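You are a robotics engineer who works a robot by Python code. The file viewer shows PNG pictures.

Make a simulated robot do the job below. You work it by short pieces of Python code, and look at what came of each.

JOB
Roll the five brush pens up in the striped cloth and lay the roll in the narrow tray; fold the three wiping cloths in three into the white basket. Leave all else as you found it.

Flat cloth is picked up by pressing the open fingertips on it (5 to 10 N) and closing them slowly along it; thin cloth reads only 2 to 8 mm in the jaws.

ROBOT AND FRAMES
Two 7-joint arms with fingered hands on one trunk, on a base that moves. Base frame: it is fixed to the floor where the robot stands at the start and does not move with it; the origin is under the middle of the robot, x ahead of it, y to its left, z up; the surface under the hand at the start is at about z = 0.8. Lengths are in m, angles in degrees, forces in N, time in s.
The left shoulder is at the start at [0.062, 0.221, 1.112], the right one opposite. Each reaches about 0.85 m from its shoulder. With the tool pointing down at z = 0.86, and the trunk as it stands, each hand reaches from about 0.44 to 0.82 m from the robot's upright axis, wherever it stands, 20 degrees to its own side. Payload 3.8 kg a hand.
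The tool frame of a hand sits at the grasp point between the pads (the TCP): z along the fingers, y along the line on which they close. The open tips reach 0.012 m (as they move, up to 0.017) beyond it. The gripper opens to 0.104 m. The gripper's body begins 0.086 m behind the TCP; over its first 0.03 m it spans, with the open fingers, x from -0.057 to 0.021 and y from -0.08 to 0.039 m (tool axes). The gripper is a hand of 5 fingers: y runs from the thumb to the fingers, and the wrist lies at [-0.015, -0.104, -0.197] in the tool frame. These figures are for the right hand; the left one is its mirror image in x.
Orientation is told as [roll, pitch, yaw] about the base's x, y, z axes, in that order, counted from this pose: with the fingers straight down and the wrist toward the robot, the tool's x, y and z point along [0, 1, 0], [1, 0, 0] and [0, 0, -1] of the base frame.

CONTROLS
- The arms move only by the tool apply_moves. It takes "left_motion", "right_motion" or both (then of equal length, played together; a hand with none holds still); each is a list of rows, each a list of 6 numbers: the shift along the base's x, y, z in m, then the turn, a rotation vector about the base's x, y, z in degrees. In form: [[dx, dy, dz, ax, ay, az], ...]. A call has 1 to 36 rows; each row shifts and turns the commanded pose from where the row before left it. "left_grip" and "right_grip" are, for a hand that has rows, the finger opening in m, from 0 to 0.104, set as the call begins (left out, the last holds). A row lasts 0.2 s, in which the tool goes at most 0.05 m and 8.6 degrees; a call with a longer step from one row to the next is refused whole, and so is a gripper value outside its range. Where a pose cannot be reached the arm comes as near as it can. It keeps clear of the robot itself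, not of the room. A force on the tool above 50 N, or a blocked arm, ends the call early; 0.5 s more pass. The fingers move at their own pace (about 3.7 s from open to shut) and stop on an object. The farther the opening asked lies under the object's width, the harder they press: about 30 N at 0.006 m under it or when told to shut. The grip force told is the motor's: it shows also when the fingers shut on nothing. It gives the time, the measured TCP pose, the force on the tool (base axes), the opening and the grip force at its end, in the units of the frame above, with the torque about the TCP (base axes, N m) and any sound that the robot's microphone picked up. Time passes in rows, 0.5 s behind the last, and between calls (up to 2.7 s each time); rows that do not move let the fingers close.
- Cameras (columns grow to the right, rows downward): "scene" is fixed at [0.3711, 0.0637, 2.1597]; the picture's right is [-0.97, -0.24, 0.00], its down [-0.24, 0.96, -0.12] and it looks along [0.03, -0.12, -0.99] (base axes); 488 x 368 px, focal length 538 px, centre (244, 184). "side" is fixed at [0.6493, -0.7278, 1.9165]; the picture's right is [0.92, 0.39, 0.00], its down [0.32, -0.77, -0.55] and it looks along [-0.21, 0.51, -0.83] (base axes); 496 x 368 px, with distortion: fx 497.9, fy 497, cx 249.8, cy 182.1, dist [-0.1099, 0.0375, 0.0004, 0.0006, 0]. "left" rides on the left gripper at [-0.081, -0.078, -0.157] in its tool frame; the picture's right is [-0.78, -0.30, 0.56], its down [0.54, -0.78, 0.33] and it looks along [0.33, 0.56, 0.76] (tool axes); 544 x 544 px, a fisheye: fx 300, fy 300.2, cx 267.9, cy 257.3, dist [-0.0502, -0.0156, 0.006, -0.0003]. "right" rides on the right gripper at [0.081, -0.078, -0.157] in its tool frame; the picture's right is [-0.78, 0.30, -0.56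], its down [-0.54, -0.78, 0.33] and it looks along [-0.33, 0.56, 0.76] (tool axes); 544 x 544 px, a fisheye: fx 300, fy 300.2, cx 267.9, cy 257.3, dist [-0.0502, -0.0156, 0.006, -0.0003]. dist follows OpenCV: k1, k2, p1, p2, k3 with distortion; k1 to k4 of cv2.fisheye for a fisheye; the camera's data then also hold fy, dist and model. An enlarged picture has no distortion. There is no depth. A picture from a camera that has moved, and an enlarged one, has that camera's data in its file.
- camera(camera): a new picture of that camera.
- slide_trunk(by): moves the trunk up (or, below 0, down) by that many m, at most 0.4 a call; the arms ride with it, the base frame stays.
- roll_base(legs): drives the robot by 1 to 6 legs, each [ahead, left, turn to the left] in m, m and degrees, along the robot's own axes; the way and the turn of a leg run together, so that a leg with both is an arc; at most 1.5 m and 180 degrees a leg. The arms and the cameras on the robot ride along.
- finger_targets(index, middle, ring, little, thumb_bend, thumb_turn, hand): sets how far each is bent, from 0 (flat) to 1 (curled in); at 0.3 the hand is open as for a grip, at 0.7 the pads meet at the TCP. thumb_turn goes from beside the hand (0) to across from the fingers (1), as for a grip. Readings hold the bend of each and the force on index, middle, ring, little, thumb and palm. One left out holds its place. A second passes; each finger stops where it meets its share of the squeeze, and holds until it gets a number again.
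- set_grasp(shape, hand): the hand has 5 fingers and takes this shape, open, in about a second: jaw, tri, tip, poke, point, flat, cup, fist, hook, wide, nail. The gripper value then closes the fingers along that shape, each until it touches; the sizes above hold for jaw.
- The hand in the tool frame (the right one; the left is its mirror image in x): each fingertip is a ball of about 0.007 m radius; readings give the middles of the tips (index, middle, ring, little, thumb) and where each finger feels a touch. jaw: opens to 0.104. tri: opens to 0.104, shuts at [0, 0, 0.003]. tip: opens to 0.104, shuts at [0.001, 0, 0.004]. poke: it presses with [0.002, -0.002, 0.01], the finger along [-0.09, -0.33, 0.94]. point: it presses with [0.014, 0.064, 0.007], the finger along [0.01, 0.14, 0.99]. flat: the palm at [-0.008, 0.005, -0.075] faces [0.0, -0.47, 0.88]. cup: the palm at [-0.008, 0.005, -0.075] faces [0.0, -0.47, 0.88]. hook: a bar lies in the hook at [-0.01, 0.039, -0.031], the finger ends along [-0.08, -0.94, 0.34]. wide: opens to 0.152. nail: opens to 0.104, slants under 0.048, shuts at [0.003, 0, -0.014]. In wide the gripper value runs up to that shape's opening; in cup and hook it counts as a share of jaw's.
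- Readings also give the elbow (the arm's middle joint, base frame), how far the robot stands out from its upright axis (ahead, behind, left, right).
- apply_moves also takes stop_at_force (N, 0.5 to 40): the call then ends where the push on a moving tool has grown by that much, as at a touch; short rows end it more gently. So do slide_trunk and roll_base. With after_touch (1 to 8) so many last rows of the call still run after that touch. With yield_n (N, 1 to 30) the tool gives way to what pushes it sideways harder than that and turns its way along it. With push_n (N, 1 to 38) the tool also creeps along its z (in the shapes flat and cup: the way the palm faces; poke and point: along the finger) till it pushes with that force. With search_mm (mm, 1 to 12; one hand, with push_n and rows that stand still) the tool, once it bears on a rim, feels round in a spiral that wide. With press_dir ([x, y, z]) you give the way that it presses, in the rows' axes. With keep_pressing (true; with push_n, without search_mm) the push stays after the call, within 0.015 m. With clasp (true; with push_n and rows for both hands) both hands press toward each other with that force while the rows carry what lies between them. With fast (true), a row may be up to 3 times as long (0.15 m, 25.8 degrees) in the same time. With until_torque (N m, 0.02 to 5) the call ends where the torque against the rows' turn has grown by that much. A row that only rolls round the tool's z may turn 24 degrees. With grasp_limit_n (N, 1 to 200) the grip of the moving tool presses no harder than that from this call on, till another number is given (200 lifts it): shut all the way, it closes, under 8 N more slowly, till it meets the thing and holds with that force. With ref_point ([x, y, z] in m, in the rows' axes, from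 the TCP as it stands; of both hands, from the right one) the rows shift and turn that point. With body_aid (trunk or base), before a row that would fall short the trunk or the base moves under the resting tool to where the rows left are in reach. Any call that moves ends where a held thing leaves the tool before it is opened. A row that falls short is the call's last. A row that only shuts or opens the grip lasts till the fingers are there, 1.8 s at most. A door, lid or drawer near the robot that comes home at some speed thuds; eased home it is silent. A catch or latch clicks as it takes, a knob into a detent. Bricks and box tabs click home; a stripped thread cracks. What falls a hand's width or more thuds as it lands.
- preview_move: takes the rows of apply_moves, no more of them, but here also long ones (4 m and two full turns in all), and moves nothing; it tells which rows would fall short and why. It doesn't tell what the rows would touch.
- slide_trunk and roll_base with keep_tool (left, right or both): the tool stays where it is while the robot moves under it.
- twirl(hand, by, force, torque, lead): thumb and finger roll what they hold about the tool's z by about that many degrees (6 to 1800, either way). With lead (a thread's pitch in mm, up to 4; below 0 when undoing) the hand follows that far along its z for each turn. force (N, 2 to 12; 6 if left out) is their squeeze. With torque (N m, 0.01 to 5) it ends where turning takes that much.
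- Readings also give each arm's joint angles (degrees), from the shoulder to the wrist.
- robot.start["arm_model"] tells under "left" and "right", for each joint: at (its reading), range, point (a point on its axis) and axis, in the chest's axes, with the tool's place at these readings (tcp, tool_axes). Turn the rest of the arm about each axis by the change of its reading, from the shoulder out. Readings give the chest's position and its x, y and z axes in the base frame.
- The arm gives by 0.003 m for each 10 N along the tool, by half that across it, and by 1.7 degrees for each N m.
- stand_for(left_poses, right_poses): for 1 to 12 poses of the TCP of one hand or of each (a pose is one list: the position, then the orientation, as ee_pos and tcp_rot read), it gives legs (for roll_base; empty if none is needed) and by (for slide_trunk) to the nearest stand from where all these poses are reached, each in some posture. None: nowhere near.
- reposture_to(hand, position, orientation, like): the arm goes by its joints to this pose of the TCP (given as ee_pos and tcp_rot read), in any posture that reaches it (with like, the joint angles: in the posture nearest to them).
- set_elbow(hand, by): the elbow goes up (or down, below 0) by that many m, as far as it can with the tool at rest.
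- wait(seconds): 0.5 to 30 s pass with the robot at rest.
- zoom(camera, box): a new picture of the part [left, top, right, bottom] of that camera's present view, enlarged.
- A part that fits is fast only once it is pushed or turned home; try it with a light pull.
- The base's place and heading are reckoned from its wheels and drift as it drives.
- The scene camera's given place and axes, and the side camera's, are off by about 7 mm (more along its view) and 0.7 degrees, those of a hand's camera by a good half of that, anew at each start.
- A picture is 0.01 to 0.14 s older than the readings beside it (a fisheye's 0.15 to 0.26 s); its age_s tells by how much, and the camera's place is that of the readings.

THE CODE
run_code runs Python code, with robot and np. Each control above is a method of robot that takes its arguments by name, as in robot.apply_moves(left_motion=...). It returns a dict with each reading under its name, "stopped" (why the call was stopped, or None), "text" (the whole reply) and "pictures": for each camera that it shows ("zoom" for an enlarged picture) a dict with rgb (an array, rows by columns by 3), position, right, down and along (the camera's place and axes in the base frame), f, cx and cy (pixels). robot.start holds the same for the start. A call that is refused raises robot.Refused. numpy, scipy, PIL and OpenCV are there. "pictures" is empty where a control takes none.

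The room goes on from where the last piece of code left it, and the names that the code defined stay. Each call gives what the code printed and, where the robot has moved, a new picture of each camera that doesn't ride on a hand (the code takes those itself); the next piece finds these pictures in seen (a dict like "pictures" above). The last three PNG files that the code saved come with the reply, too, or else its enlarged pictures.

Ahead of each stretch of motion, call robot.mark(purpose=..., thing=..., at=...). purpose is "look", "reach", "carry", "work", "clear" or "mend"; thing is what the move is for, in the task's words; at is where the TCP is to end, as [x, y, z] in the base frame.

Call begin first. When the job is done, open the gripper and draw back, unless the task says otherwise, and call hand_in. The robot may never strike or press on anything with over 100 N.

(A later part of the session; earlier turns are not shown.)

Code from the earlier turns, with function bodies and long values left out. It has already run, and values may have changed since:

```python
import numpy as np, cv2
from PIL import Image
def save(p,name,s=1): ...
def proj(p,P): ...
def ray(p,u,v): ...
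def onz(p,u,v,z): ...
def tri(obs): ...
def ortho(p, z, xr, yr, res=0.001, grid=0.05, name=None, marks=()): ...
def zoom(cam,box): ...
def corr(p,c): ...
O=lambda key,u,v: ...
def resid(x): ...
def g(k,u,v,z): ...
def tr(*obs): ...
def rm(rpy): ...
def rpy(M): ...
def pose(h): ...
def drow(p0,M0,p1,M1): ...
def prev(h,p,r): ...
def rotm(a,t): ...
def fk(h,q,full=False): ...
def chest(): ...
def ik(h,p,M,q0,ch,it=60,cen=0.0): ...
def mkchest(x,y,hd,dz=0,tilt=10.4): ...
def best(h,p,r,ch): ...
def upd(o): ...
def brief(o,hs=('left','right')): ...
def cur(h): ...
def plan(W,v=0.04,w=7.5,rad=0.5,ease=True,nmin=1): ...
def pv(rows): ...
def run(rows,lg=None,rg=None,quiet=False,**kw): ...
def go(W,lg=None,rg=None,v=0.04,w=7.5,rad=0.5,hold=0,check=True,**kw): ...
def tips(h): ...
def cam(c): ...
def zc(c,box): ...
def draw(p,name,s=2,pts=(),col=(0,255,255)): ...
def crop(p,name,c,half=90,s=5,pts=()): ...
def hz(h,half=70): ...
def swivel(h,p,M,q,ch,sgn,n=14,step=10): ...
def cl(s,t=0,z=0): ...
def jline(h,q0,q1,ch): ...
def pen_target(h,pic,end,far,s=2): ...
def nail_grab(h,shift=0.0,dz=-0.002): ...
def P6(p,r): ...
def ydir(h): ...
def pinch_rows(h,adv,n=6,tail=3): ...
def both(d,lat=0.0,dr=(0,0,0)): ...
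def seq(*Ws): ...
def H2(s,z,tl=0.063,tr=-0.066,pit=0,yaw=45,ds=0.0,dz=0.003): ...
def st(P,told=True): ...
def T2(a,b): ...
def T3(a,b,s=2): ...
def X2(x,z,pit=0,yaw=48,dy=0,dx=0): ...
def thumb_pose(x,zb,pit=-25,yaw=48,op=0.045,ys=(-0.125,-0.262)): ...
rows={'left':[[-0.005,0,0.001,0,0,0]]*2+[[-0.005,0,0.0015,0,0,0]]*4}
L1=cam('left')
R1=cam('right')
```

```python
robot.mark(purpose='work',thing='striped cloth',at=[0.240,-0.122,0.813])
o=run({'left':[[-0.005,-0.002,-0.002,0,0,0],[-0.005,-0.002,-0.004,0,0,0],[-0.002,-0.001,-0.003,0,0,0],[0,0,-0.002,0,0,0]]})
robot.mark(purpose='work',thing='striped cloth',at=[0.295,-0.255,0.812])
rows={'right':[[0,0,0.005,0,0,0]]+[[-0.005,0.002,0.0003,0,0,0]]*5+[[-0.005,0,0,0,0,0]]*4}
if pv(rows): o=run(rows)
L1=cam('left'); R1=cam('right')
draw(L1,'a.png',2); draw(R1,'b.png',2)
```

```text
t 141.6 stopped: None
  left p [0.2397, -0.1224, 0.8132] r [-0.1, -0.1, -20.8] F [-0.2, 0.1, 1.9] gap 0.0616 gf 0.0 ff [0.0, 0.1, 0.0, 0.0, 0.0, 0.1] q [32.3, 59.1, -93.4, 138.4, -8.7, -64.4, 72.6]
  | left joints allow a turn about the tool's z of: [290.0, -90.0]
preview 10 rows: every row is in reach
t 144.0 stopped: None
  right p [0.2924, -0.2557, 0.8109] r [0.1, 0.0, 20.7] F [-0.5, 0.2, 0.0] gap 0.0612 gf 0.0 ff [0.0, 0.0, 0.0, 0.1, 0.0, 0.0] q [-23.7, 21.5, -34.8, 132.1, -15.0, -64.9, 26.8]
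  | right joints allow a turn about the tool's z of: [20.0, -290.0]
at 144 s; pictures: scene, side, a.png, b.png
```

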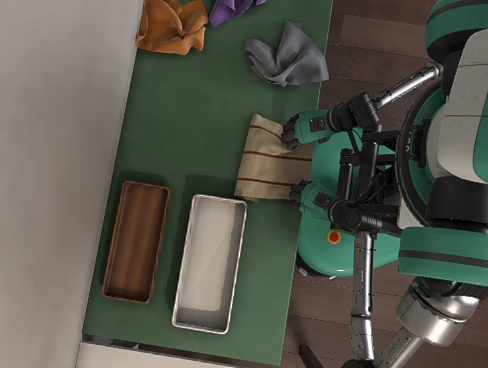

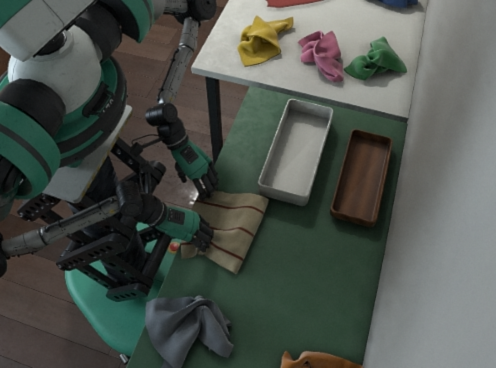

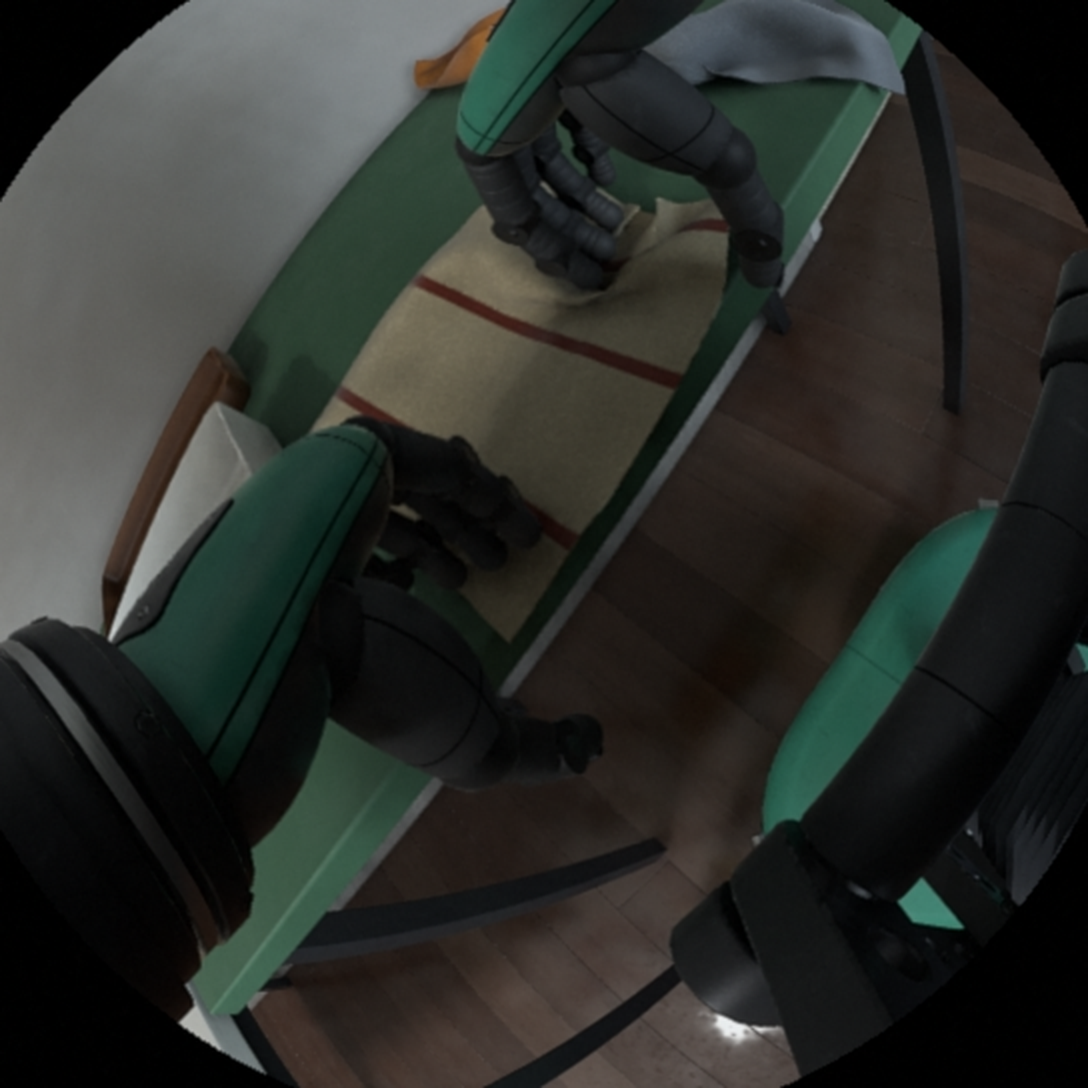

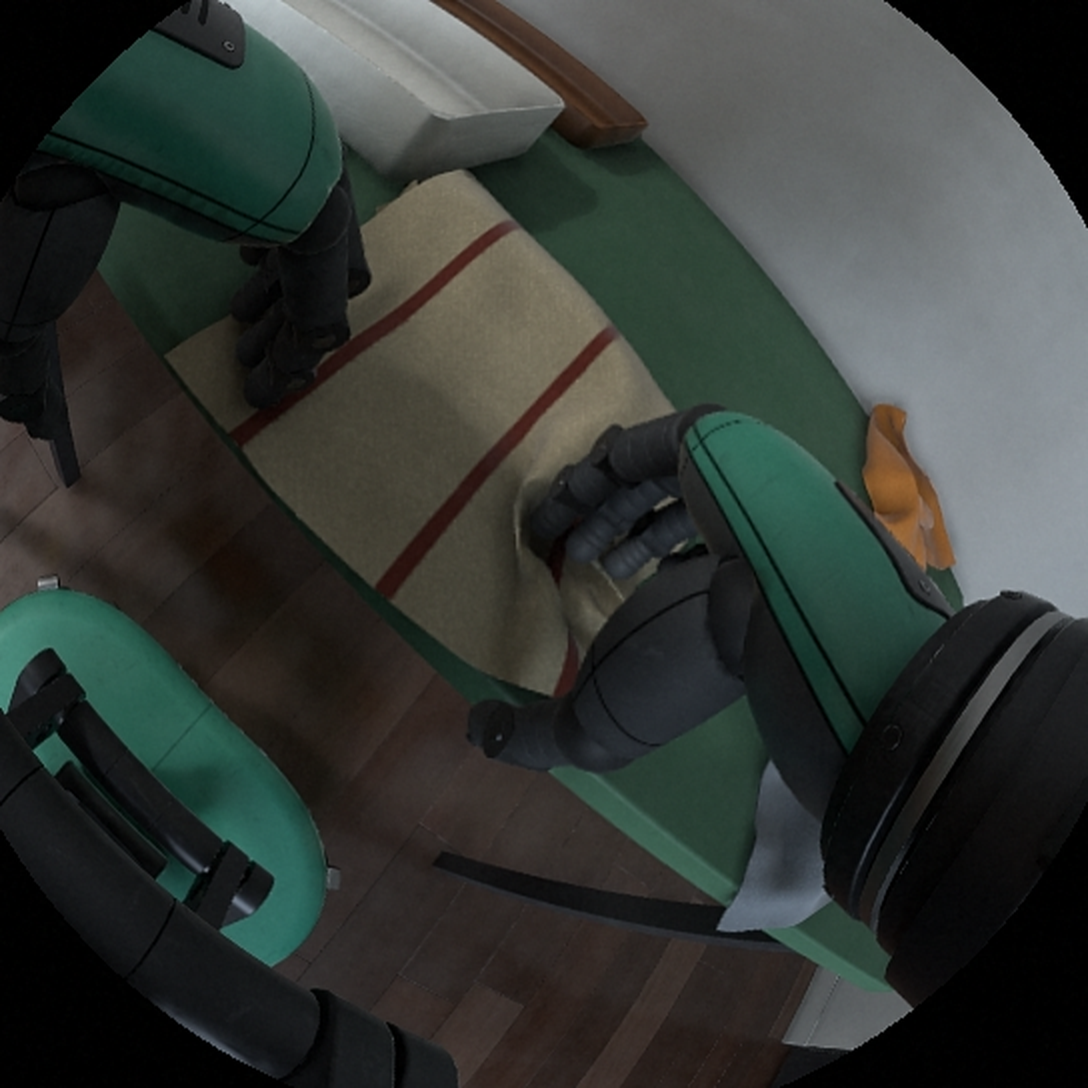

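```python
robot.mark(purpose='reach',thing='striped cloth',at=[0.33,-0.13,0.87])
l=cur('left'); r=cur('right')
W={'left':[l+[0.0,0,0.03,0,0,0],np.r_[0.30,-0.115,0.875,0,0,-15]],'right':[r+[0,0,0.03,0,0,0],np.r_[0.33,-0.32,0.88,0,0,25]]}
o=go(W,v=0.025)
L1=cam('left'); R1=cam('right')
a=zc('side',[190,220,260,285]); b=zc('scene',[220,100,330,210])
draw(R1,'b.png',2); Image.fromarray(np.hstack([draw(a,None,1)[:368],draw(b,None,1)[:368]])).save('c.png'); draw(L1,'a.png',2)
```

```text
preview 6 rows: every row is in reach
t 145.5 stopped: None
  left p [0.3002, -0.1148, 0.8735] r [-0.3, 0.4, -15.0] F [0.4, 0.0, -0.6] gap 0.062 gf 0.1 ff [0.0, 0.1, 0.0, 0.1, 0.0, 0.0] q [40.0, 58.5, -83.2, 141.6, 9.1, -71.6, 69.3]
  right p [0.3297, -0.3208, 0.8798] r [-0.2, -0.1, 24.8] F [-0.3, 0.5, 0.1] gap 0.0612 gf 0.0 ff [0.0, 0.1, 0.0, 0.2, 0.0, 0.0] q [-20.6, 31.2, -19.7, 143.0, 7.8, -72.5, 17.9]
  | left joints allow a turn about the tool's z of: [260.0, -50.0] / right joints allow a turn about the tool's z of: [60.0, -250.0]
at 146 s; pictures: scene, side, b.png, c.png, a.png
```

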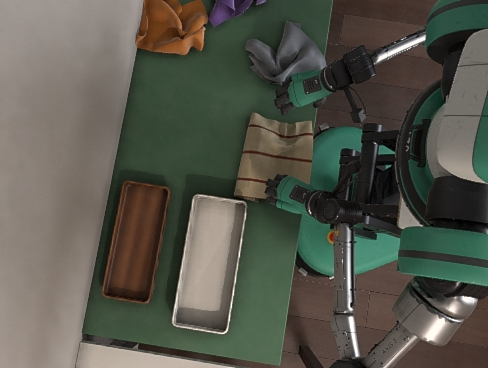

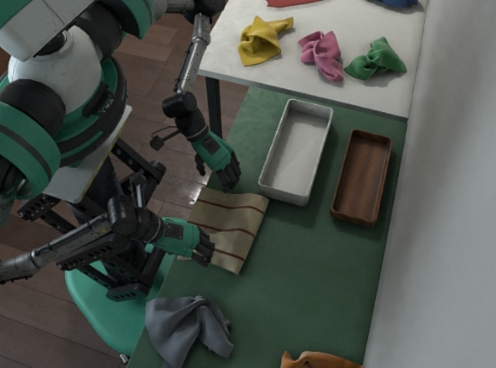

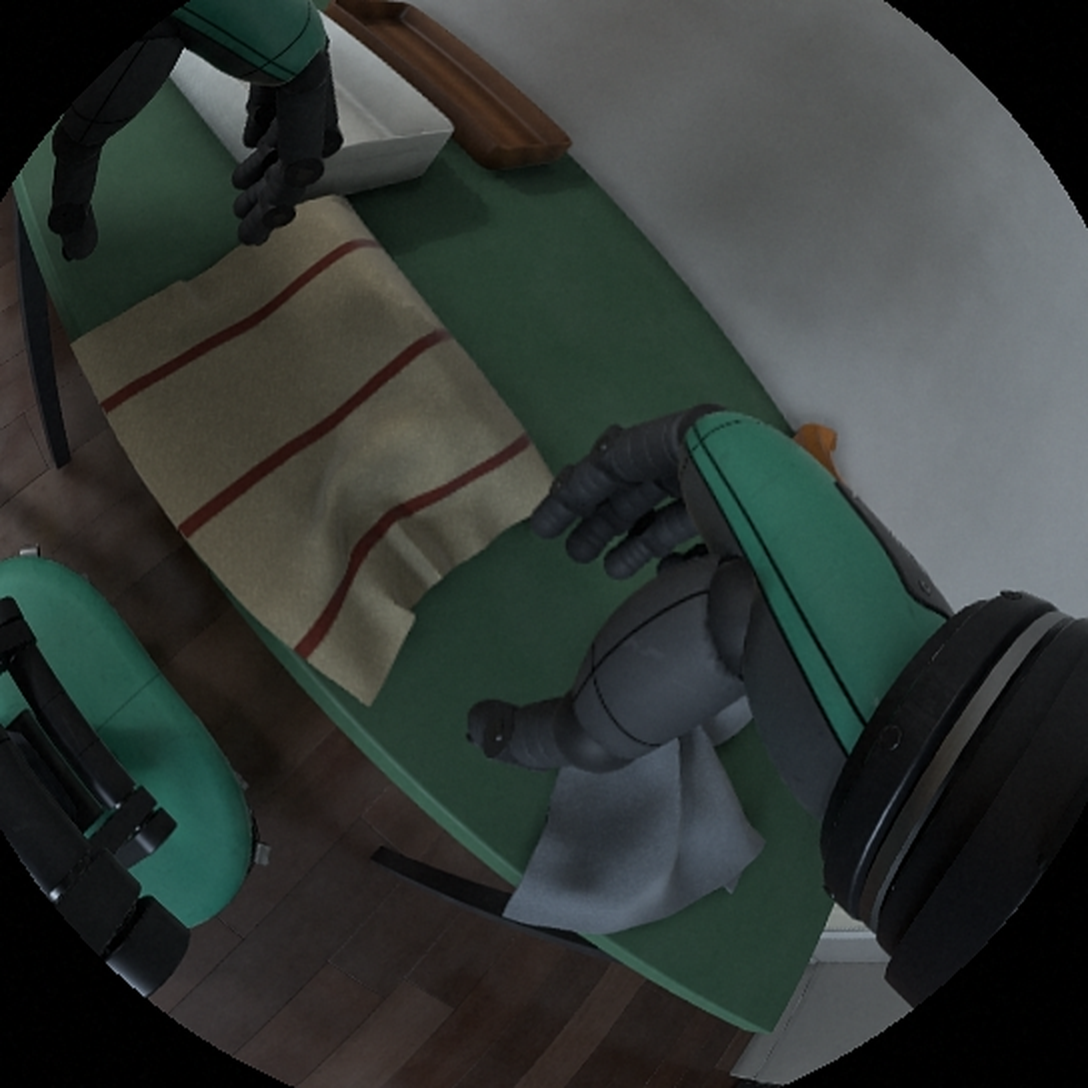

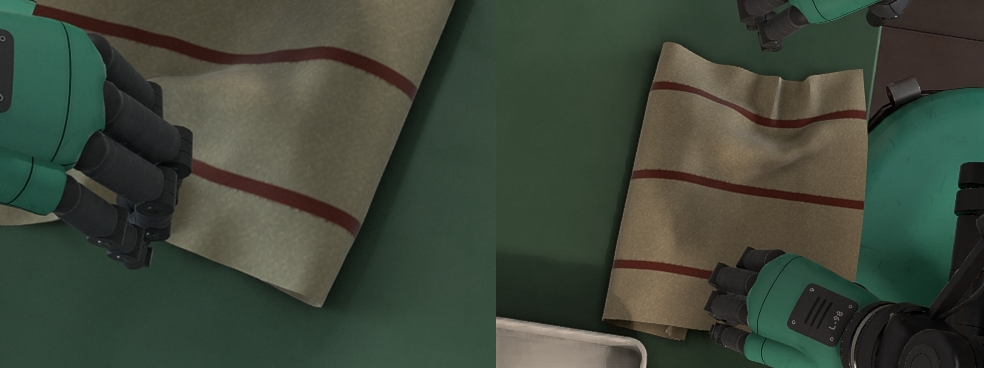

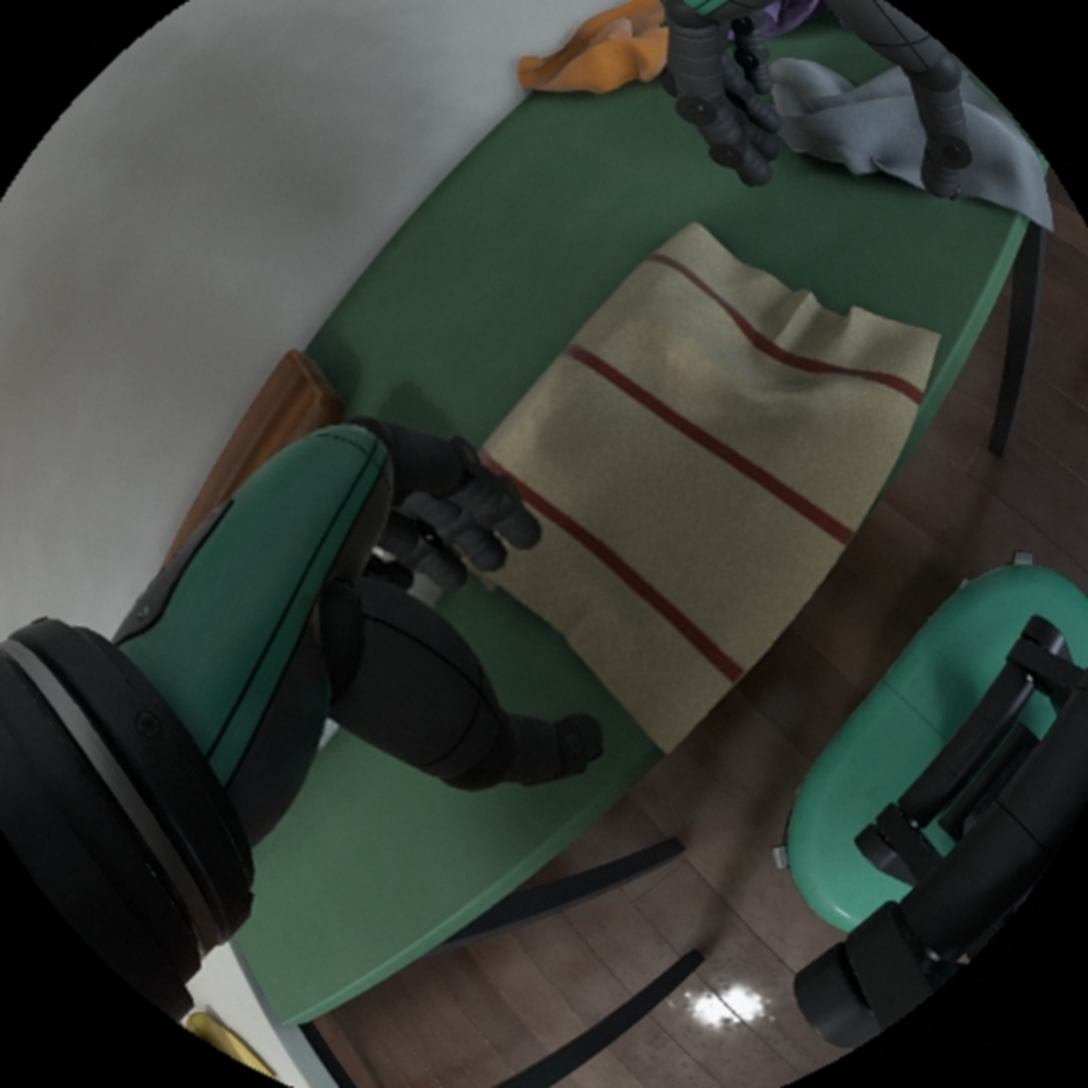

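```python
def redmask(p):
    im=p['rgb'].astype(float); return (im[...,0]>1.55*im[...,1]+3)&(im[...,0]>1.55*im[...,2])&(im[...,0]>30)&(im[...,1]<50)
def stripe_profile(pa,pb,ys,xr,zr=(0.775,0.86)):
    from scipy import ndimage as ni
    sc=[]
    for p in (pa,pb):
        m=redmask(p).astype(float); sc.append(ni.gaussian_filter(m,2.0))
    out=[]
    for y0 in ys:
        row=[]
        for x in np.arange(xr[0],xr[1],0.01):
            Y,Z=np.meshgrid(np.arange(y0-0.028,y0+0.028,0.001),np.arange(zr[0],zr[1],0.001))
            P=np.stack([np.full_like(Y,x),Y,Z],-1); s=1
            for p,m in zip((pa,pb),sc):
                uv=proj(p,P); s=s*ni.map_coordinates(m,[uv[...,1],uv[...,0]],order=1)
            i=np.unravel_index(s.argmax(),s.shape)
            if s.max()>0.08: row.append((round(x,3),round(Y[i],3),round(Z[i],3)))
        out.append(row)
    return out
for r in stripe_profile(L1,R1,[-0.13,-0.2,-0.265],(0.24,0.48)): print([tuple(float(v) for v in q) for q in r])
S=zc('scene',[220,140,280,210])
ortho(b,0.81,(0.24,0.50),(-0.34,-0.05),res=0.0004,name='a.png')
Image.fromarray(S['rgb']).resize((976,int(976*S['rgb'].shape[0]/S['rgb'].shape[1]))).save('b.png')
```

```text
[(0.27, -0.14, 0.784), (0.28, -0.138, 0.781), (0.29, -0.137, 0.781), (0.3, -0.136, 0.78), (0.31, -0.135, 0.78), (0.32, -0.134, 0.779), (0.33, -0.133, 0.78), (0.34, -0.131, 0.778), (0.35, -0.13, 0.778), (0.36, -0.129, 0.778), (0.37, -0.127, 0.778), (0.38, -0.127, 0.788), (0.39, -0.125, 0.795), (0.4, -0.123, 0.798), (0.41, -0.121, 0.8), (0.42, -0.121, 0.809), (0.43, -0.117, 0.8)]
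[(0.28, -0.213, 0.785), (0.29, -0.212, 0.786), (0.3, -0.211, 0.785), (0.31, -0.21, 0.786), (0.32, -0.209, 0.786), (0.33, -0.207, 0.784), (0.34, -0.206, 0.785), (0.35, -0.205, 0.785), (0.36, -0.204, 0.783), (0.37, -0.203, 0.785), (0.38, -0.201, 0.789), (0.39, -0.2, 0.798), (0.4, -0.198, 0.802), (0.41, -0.197, 0.808), (0.42, -0.196, 0.81), (0.43, -0.195, 0.805)]
[(0.29, -0.284, 0.794), (0.3, -0.282, 0.795), (0.31, -0.281, 0.789), (0.33, -0.266, 0.799), (0.34, -0.264, 0.793), (0.35, -0.262, 0.791), (0.36, -0.26, 0.792), (0.37, -0.261, 0.79), (0.38, -0.262, 0.789), (0.39, -0.264, 0.788)]
at 146 s; pictures: a.png, b.png
```

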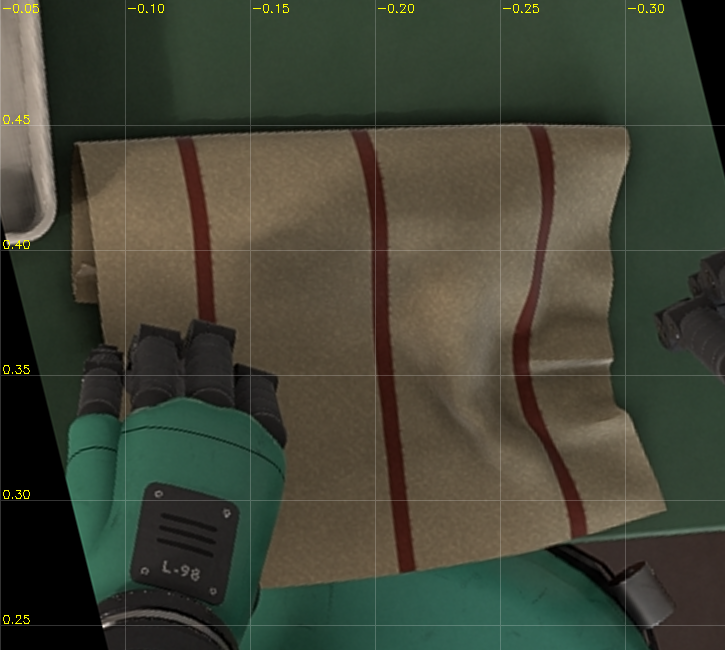

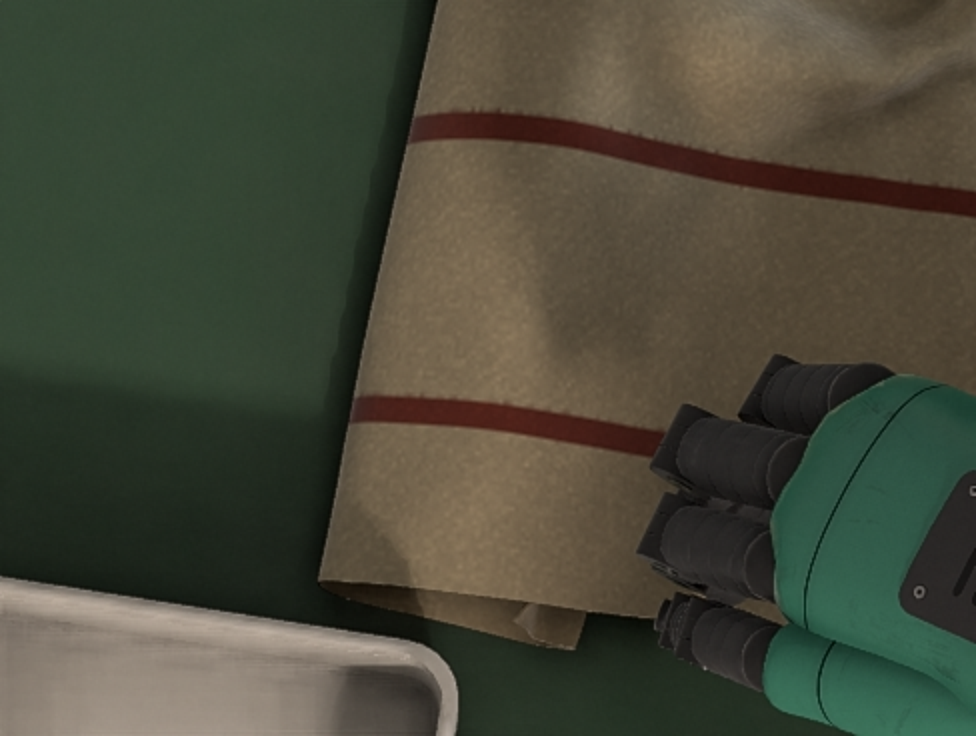

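```python
robot.mark(purpose='reach',thing='roll of brush pens',at=[0.408,-0.200,0.85])
l=cur('left'); r=cur('right')
W={'left':[np.r_[0.35,-0.135,0.875,0,0,-10],np.r_[0.408,-0.200,0.855,0,0,2]],
   'right':[np.r_[0.44,-0.42,0.92,0,-15,55],np.r_[0.54,-0.43,0.91,0,-33,85]]}
o=go(W,lg=0.084,v=0.04,w=8)
L1=cam('left'); R1=cam('right')
draw(R1,'b.png',2); draw(L1,'a.png',2,pts=[t-[0,0,0.055] for t in tips('left')])
```

```text
preview 10 rows: every row is in reach
t 148.3 stopped: None
  left p [0.4075, -0.2008, 0.8549] r [0.1, 0.0, 1.7] F [0.7, -0.2, -0.5] gap 0.0839 gf 0.1 ff [0.0, 0.1, 0.0, 0.0, 0.0, 0.1] q [44.5, 27.4, -79.2, 113.9, 9.9, -86.0, 77.4]
  right p [0.5401, -0.43, 0.9098] r [0.1, -32.9, 85.2] F [-0.7, 0.3, 0.2] gap 0.0612 gf 0.1 ff [0.0, 0.0, 0.1, 0.0, 0.0, 0.1] q [30.9, 37.7, -14.9, 62.7, 110.0, -85.7, -90.7]
  | left joints allow a turn about the tool's z of: [240.0, -90.0] / right joints allow a turn about the tool's z of: [240.0, -90.0]
at 148 s; pictures: scene, side, b.png, a.png
```

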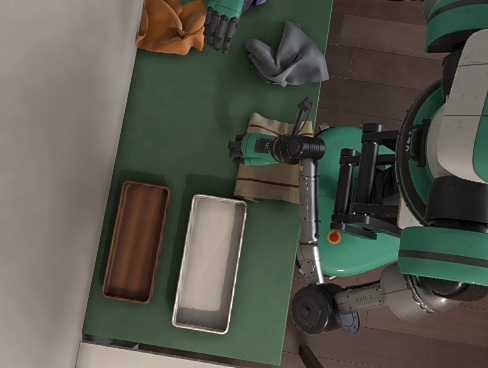

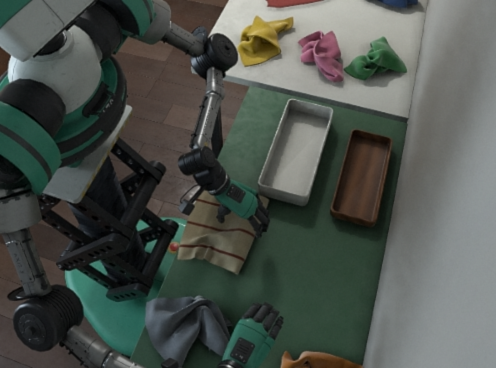

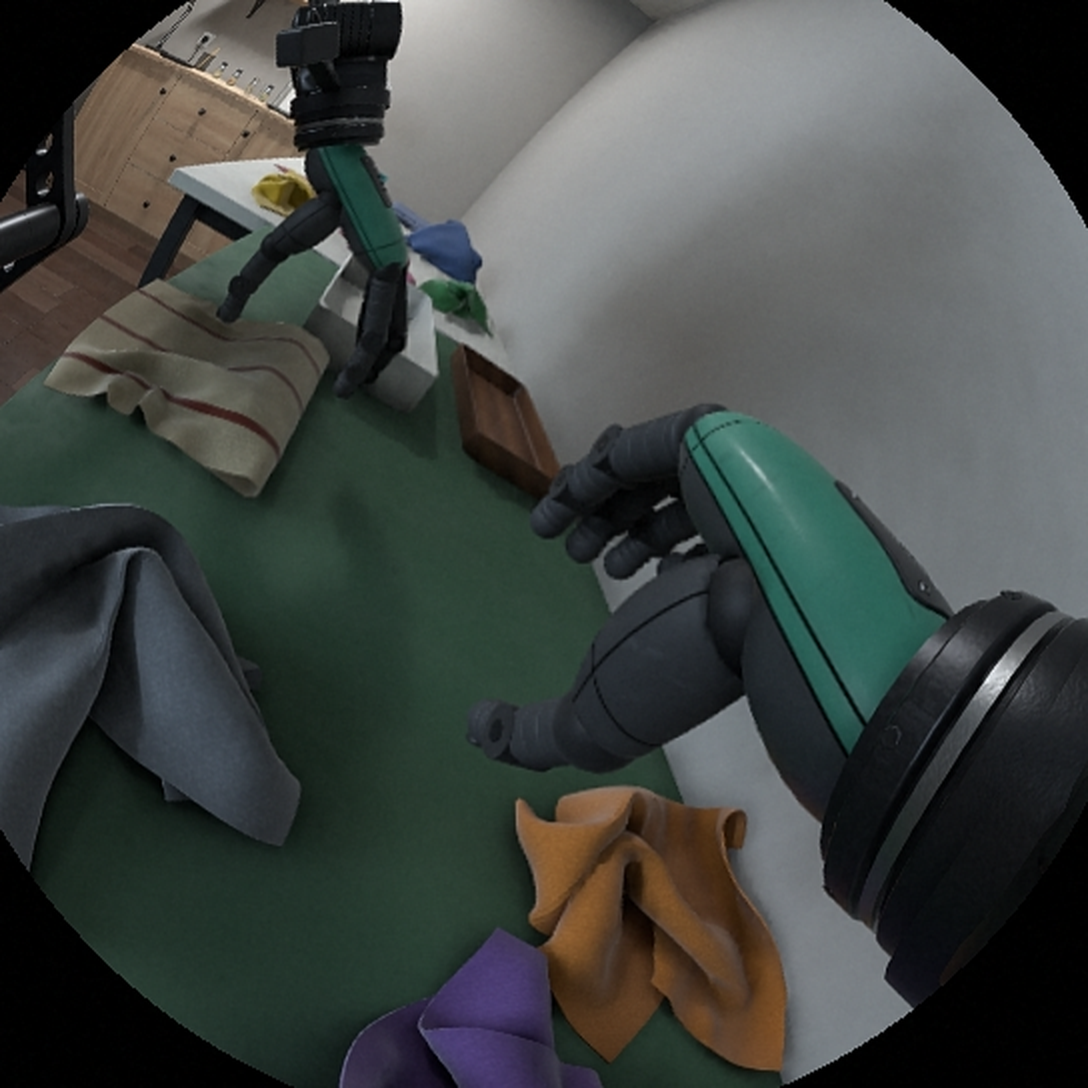

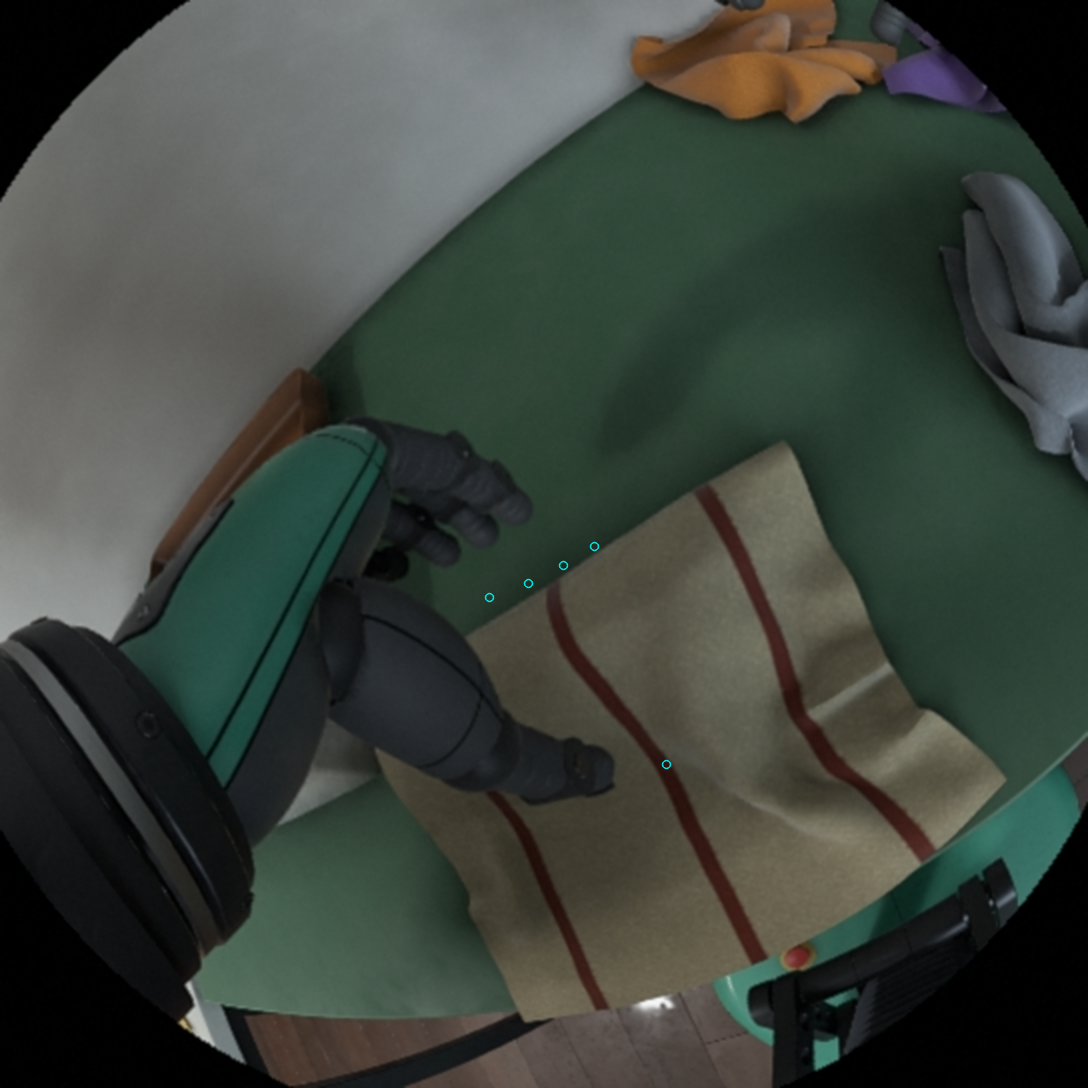

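```python
robot.mark(purpose='reach',thing='roll of brush pens',at=[0.409,-0.200,0.8145])
o=go({'left':[np.r_[0.409,-0.200,0.8143,0,0,2]]},v=0.012,stop_at_force=5)
o=run({'left':[[0]*6]*10},lg=0.0,grasp_limit_n=8)
print(tips('left'))
a=zoom('right',[20,110,230,280]); b=zoom('left',[200,200,460,460]); c=zc('scene',[220,100,330,210])
```

```text
preview 5 rows: every row is in reach
t 150.4 stopped: None
  left p [0.4091, -0.1992, 0.8142] r [0.1, 0.1, 2.2] F [0.7, 0.1, -0.3] gap 0.0839 gf 0.1 ff [0.0, 0.1, 0.0, 0.0, 0.1, 0.0] q [42.7, 26.8, -81.9, 108.4, 6.8, -80.8, 79.7]
  | left joints allow a turn about the tool's z of: [230.0, -60.0]
t 154.9 stopped: None
  left p [0.4089, -0.1993, 0.8147] r [0.1, 0.0, 2.2] F [0.6, -0.7, -0.1] gap 0.0472 gf 8.3 ff [2.2, 3.7, 0.1, 0.1, 4.9, 0.1] q [42.7, 26.8, -81.8, 108.5, 6.8, -80.9, 79.7]
  | left joints allow a turn about the tool's z of: [230.0, -60.0]
[[ 0.4367 -0.2043  0.8107]
 [ 0.4356 -0.1869  0.8107]
 [ 0.4349 -0.1717  0.815 ]
 [ 0.429  -0.1556  0.8272]
 [ 0.3712 -0.2012  0.8127]]
at 155 s; pictures: scene, side, 339_zoom.png, 340_zoom.png, 341_zoom.png
```

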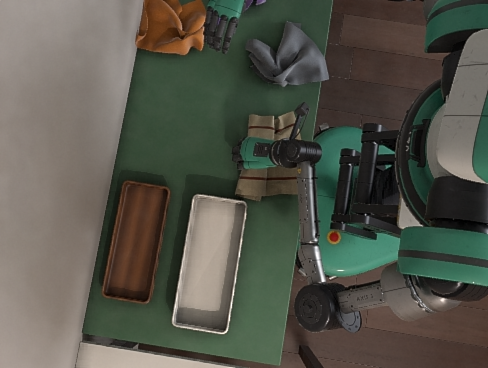

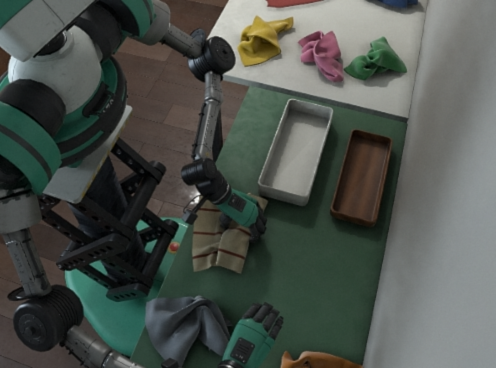

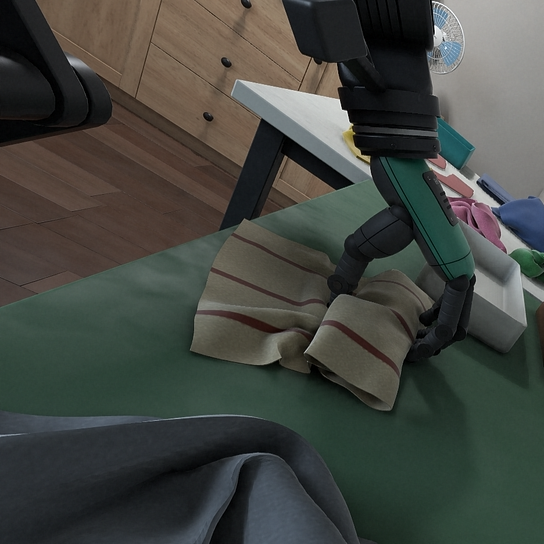

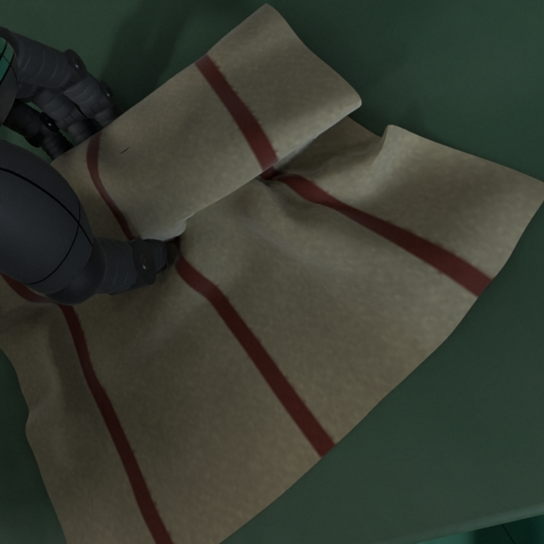

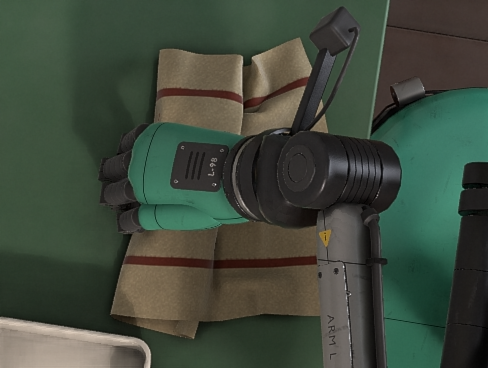

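```python
robot.mark(purpose='work',thing='roll of brush pens',at=[0.415,-0.203,0.84])
o=run({'left':[[0.0005,0,0.002,0,0,0],[0.001,-0.0005,0.004,0,0,0],[0.0015,-0.001,0.006,0,0,0],[0.0015,-0.001,0.007,0,0,0],[0.0015,-0.001,0.006,0,0,0]]},grasp_limit_n=10)
a=zoom('right',[50,150,220,270]); b=zoom('left',[200,200,460,460]); c=zc('scene',[220,100,330,210])
```

```text
t 156.9 stopped: None
  left p [0.4148, -0.2028, 0.8396] r [0.1, 0.0, 2.2] F [0.6, -0.1, -1.1] gap 0.046 gf 10.1 ff [4.5, 3.8, 0.4, 0.0, 3.4, 0.1] q [44.2, 26.3, -79.8, 110.5, 9.1, -83.8, 77.9]
  | left joints allow a turn about the tool's z of: [230.0, -50.0]
at 157 s; pictures: scene, side, 344_zoom.png, 345_zoom.png, 346_zoom.png
```

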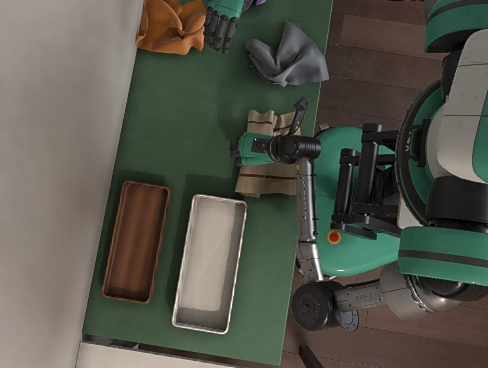

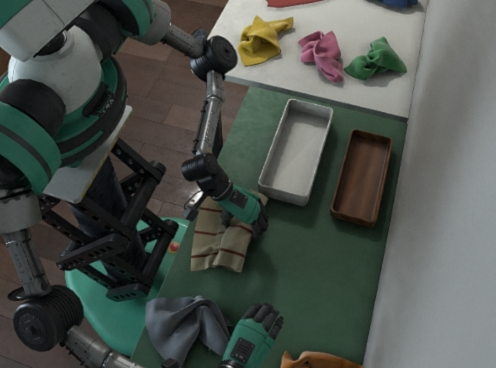

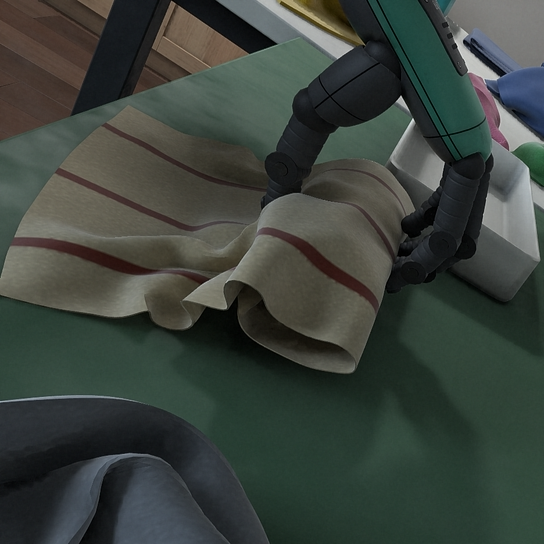

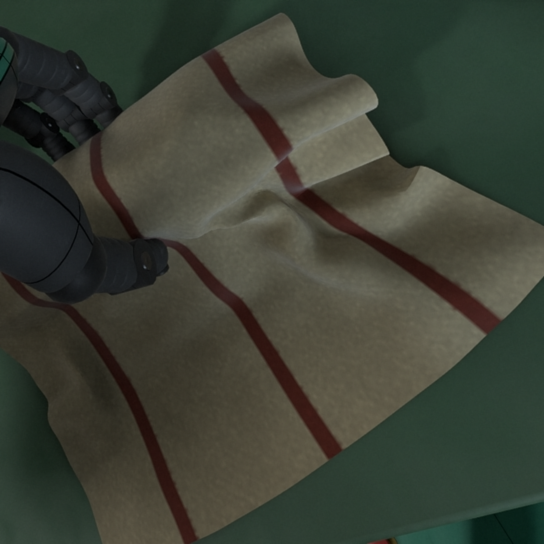

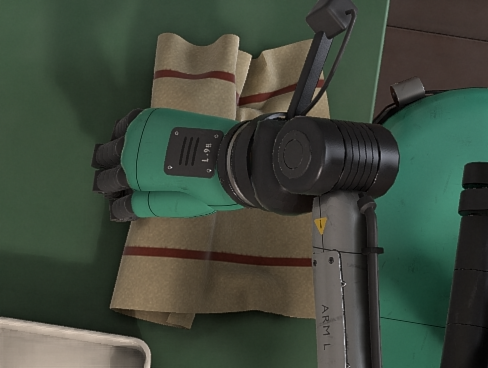

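```python
robot.mark(purpose='work',thing='roll of brush pens',at=[0.56,-0.22,0.925])
W={'left':[np.r_[0.47,-0.215,0.895,0,-10,3],np.r_[0.56,-0.22,0.925,0,-28,4.5]]}
o=go(W,v=0.018,w=4)
R1=cam('right'); draw(R1,'b.png',2); L1=cam('left'); draw(L1,'a.png',2)
c=zc('side',[200,190,320,310]); d=zc('scene',[170,90,300,210])
Image.fromarray(np.hstack([draw(c,None,1)[:368],draw(d,None,1)[:368]])).save('c.png')
```

```text
preview 11 rows: every row is in reach
t 159.6 stopped: None
  left p [0.5603, -0.2202, 0.925] r [-0.1, -28.1, 4.2] F [0.6, -0.1, -1.1] gap 0.0456 gf 10.1 ff [5.1, 3.7, 0.5, 0.0, 4.9, 0.0] q [53.8, 18.4, -81.4, 96.6, -11.6, -76.1, 84.2]
  | left joints allow a turn about the tool's z of: [80.0, -90.0]
at 160 s; pictures: scene, side, b.png, a.png, c.png
```

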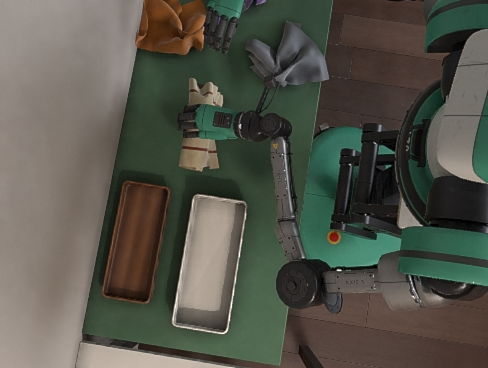

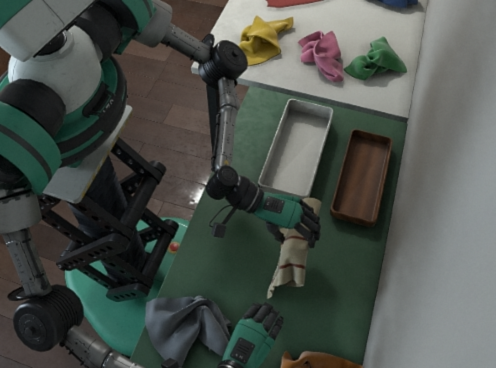

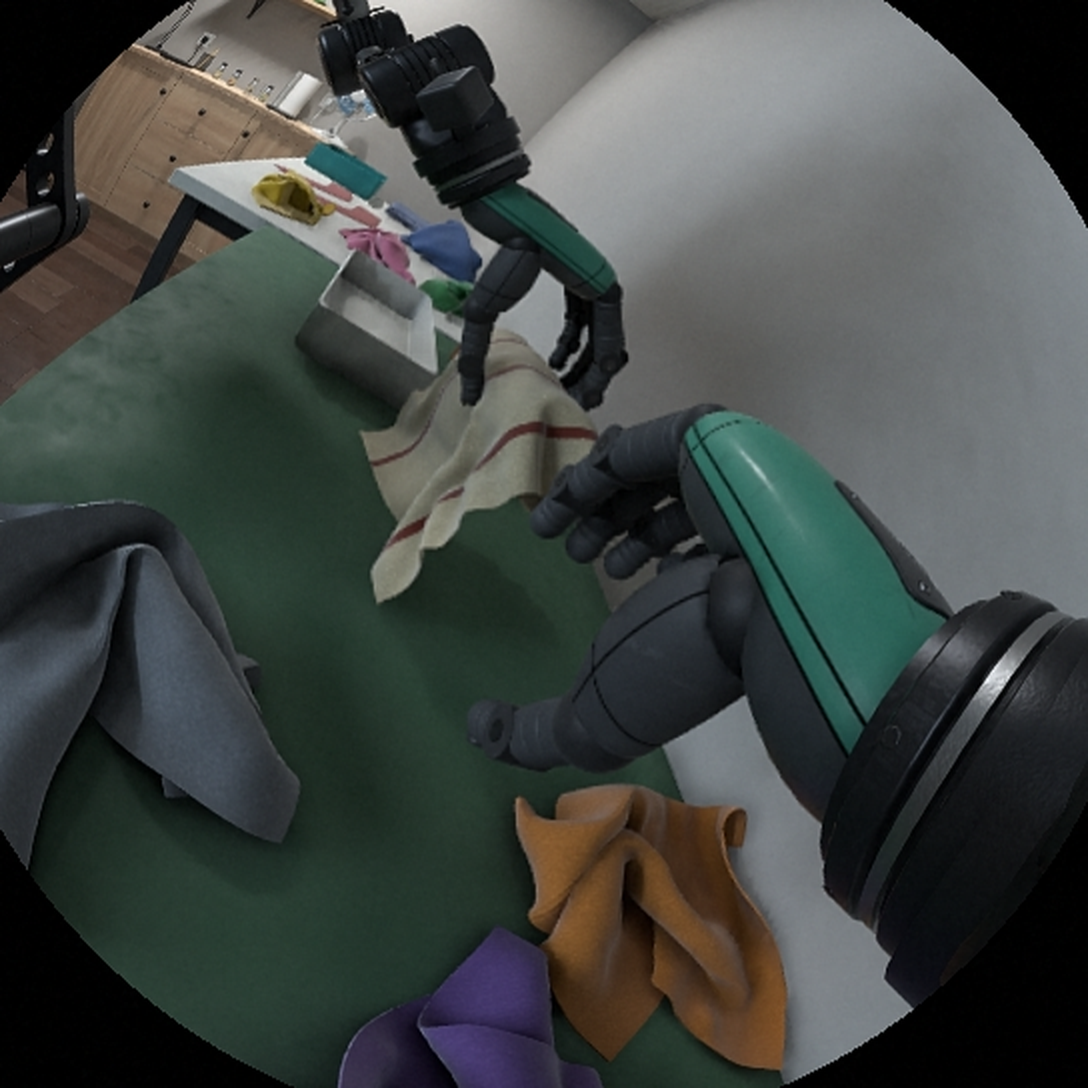

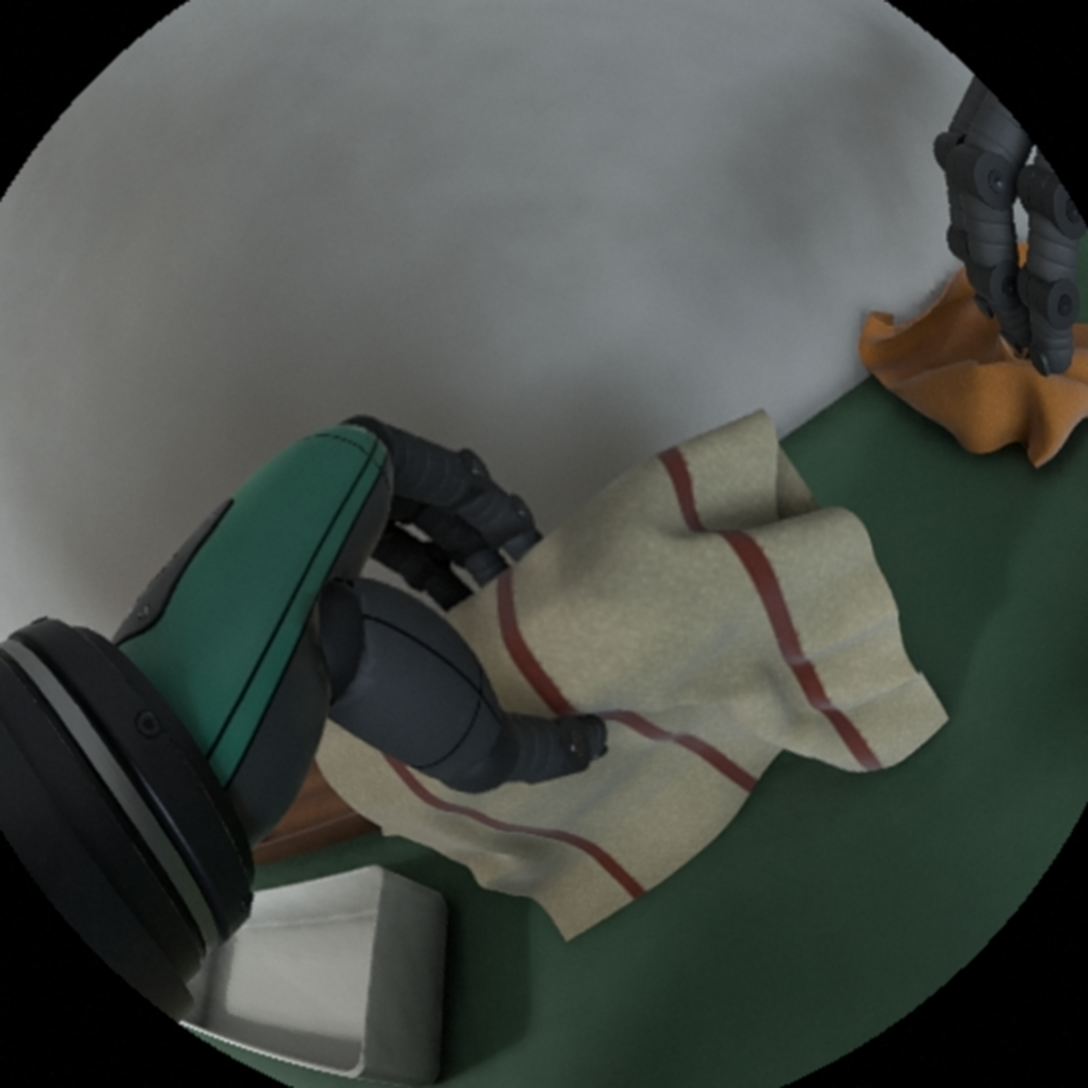

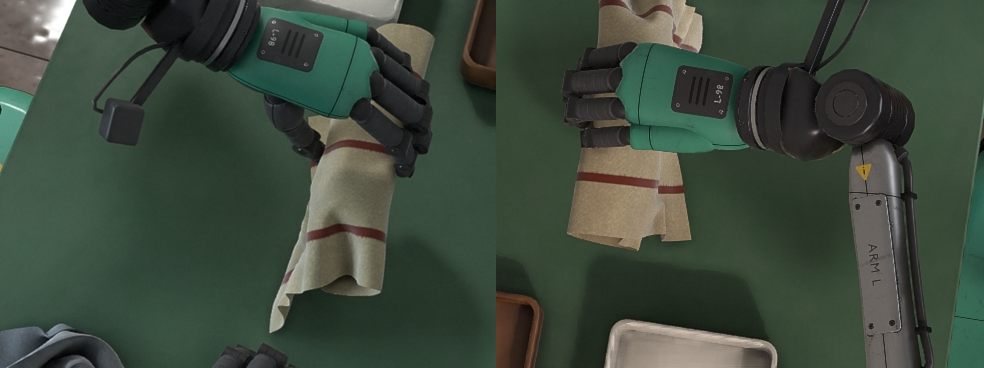

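```python
print('Lcorner',T3((361,432),(567,940)))
print('Rcorner',T3((378,601),(947,718)))
print('Lstripe',T3((372,463),(641,894)))
print('Rstripe',T3((383,545),(874,768)))
print('thumb',T3((470,398),(598,735)))
print(tips('left'))
for z in (0.80,0.82,0.84): print(onz(L1,752/2,787/2,z))
a=zoom('right',[150,150,330,330])
```

```text
Lcorner (array([ 0.4909, -0.147 ,  0.8089]), np.float64(0.0001))
Rcorner (array([ 0.5291, -0.3263,  0.8109]), np.float64(0.0001))
Lstripe (array([ 0.5067, -0.186 ,  0.8103]), np.float64(0.0002))
Rstripe (array([ 0.5209, -0.2932,  0.822 ]), np.float64(0.0009))
thumb (array([ 0.5262, -0.227 ,  0.9028]), np.float64(0.0006))
[[ 0.5871 -0.2246  0.9339]
 [ 0.5859 -0.2075  0.9331]
 [ 0.583  -0.1906  0.9372]
 [ 0.5705 -0.1764  0.9461]
 [ 0.5279 -0.2238  0.9043]]
[ 0.5468 -0.2377  0.8   ]
[ 0.536  -0.2442  0.82  ]
[ 0.5252 -0.2507  0.84  ]
at 160 s; pictures: 355_zoom.png
```

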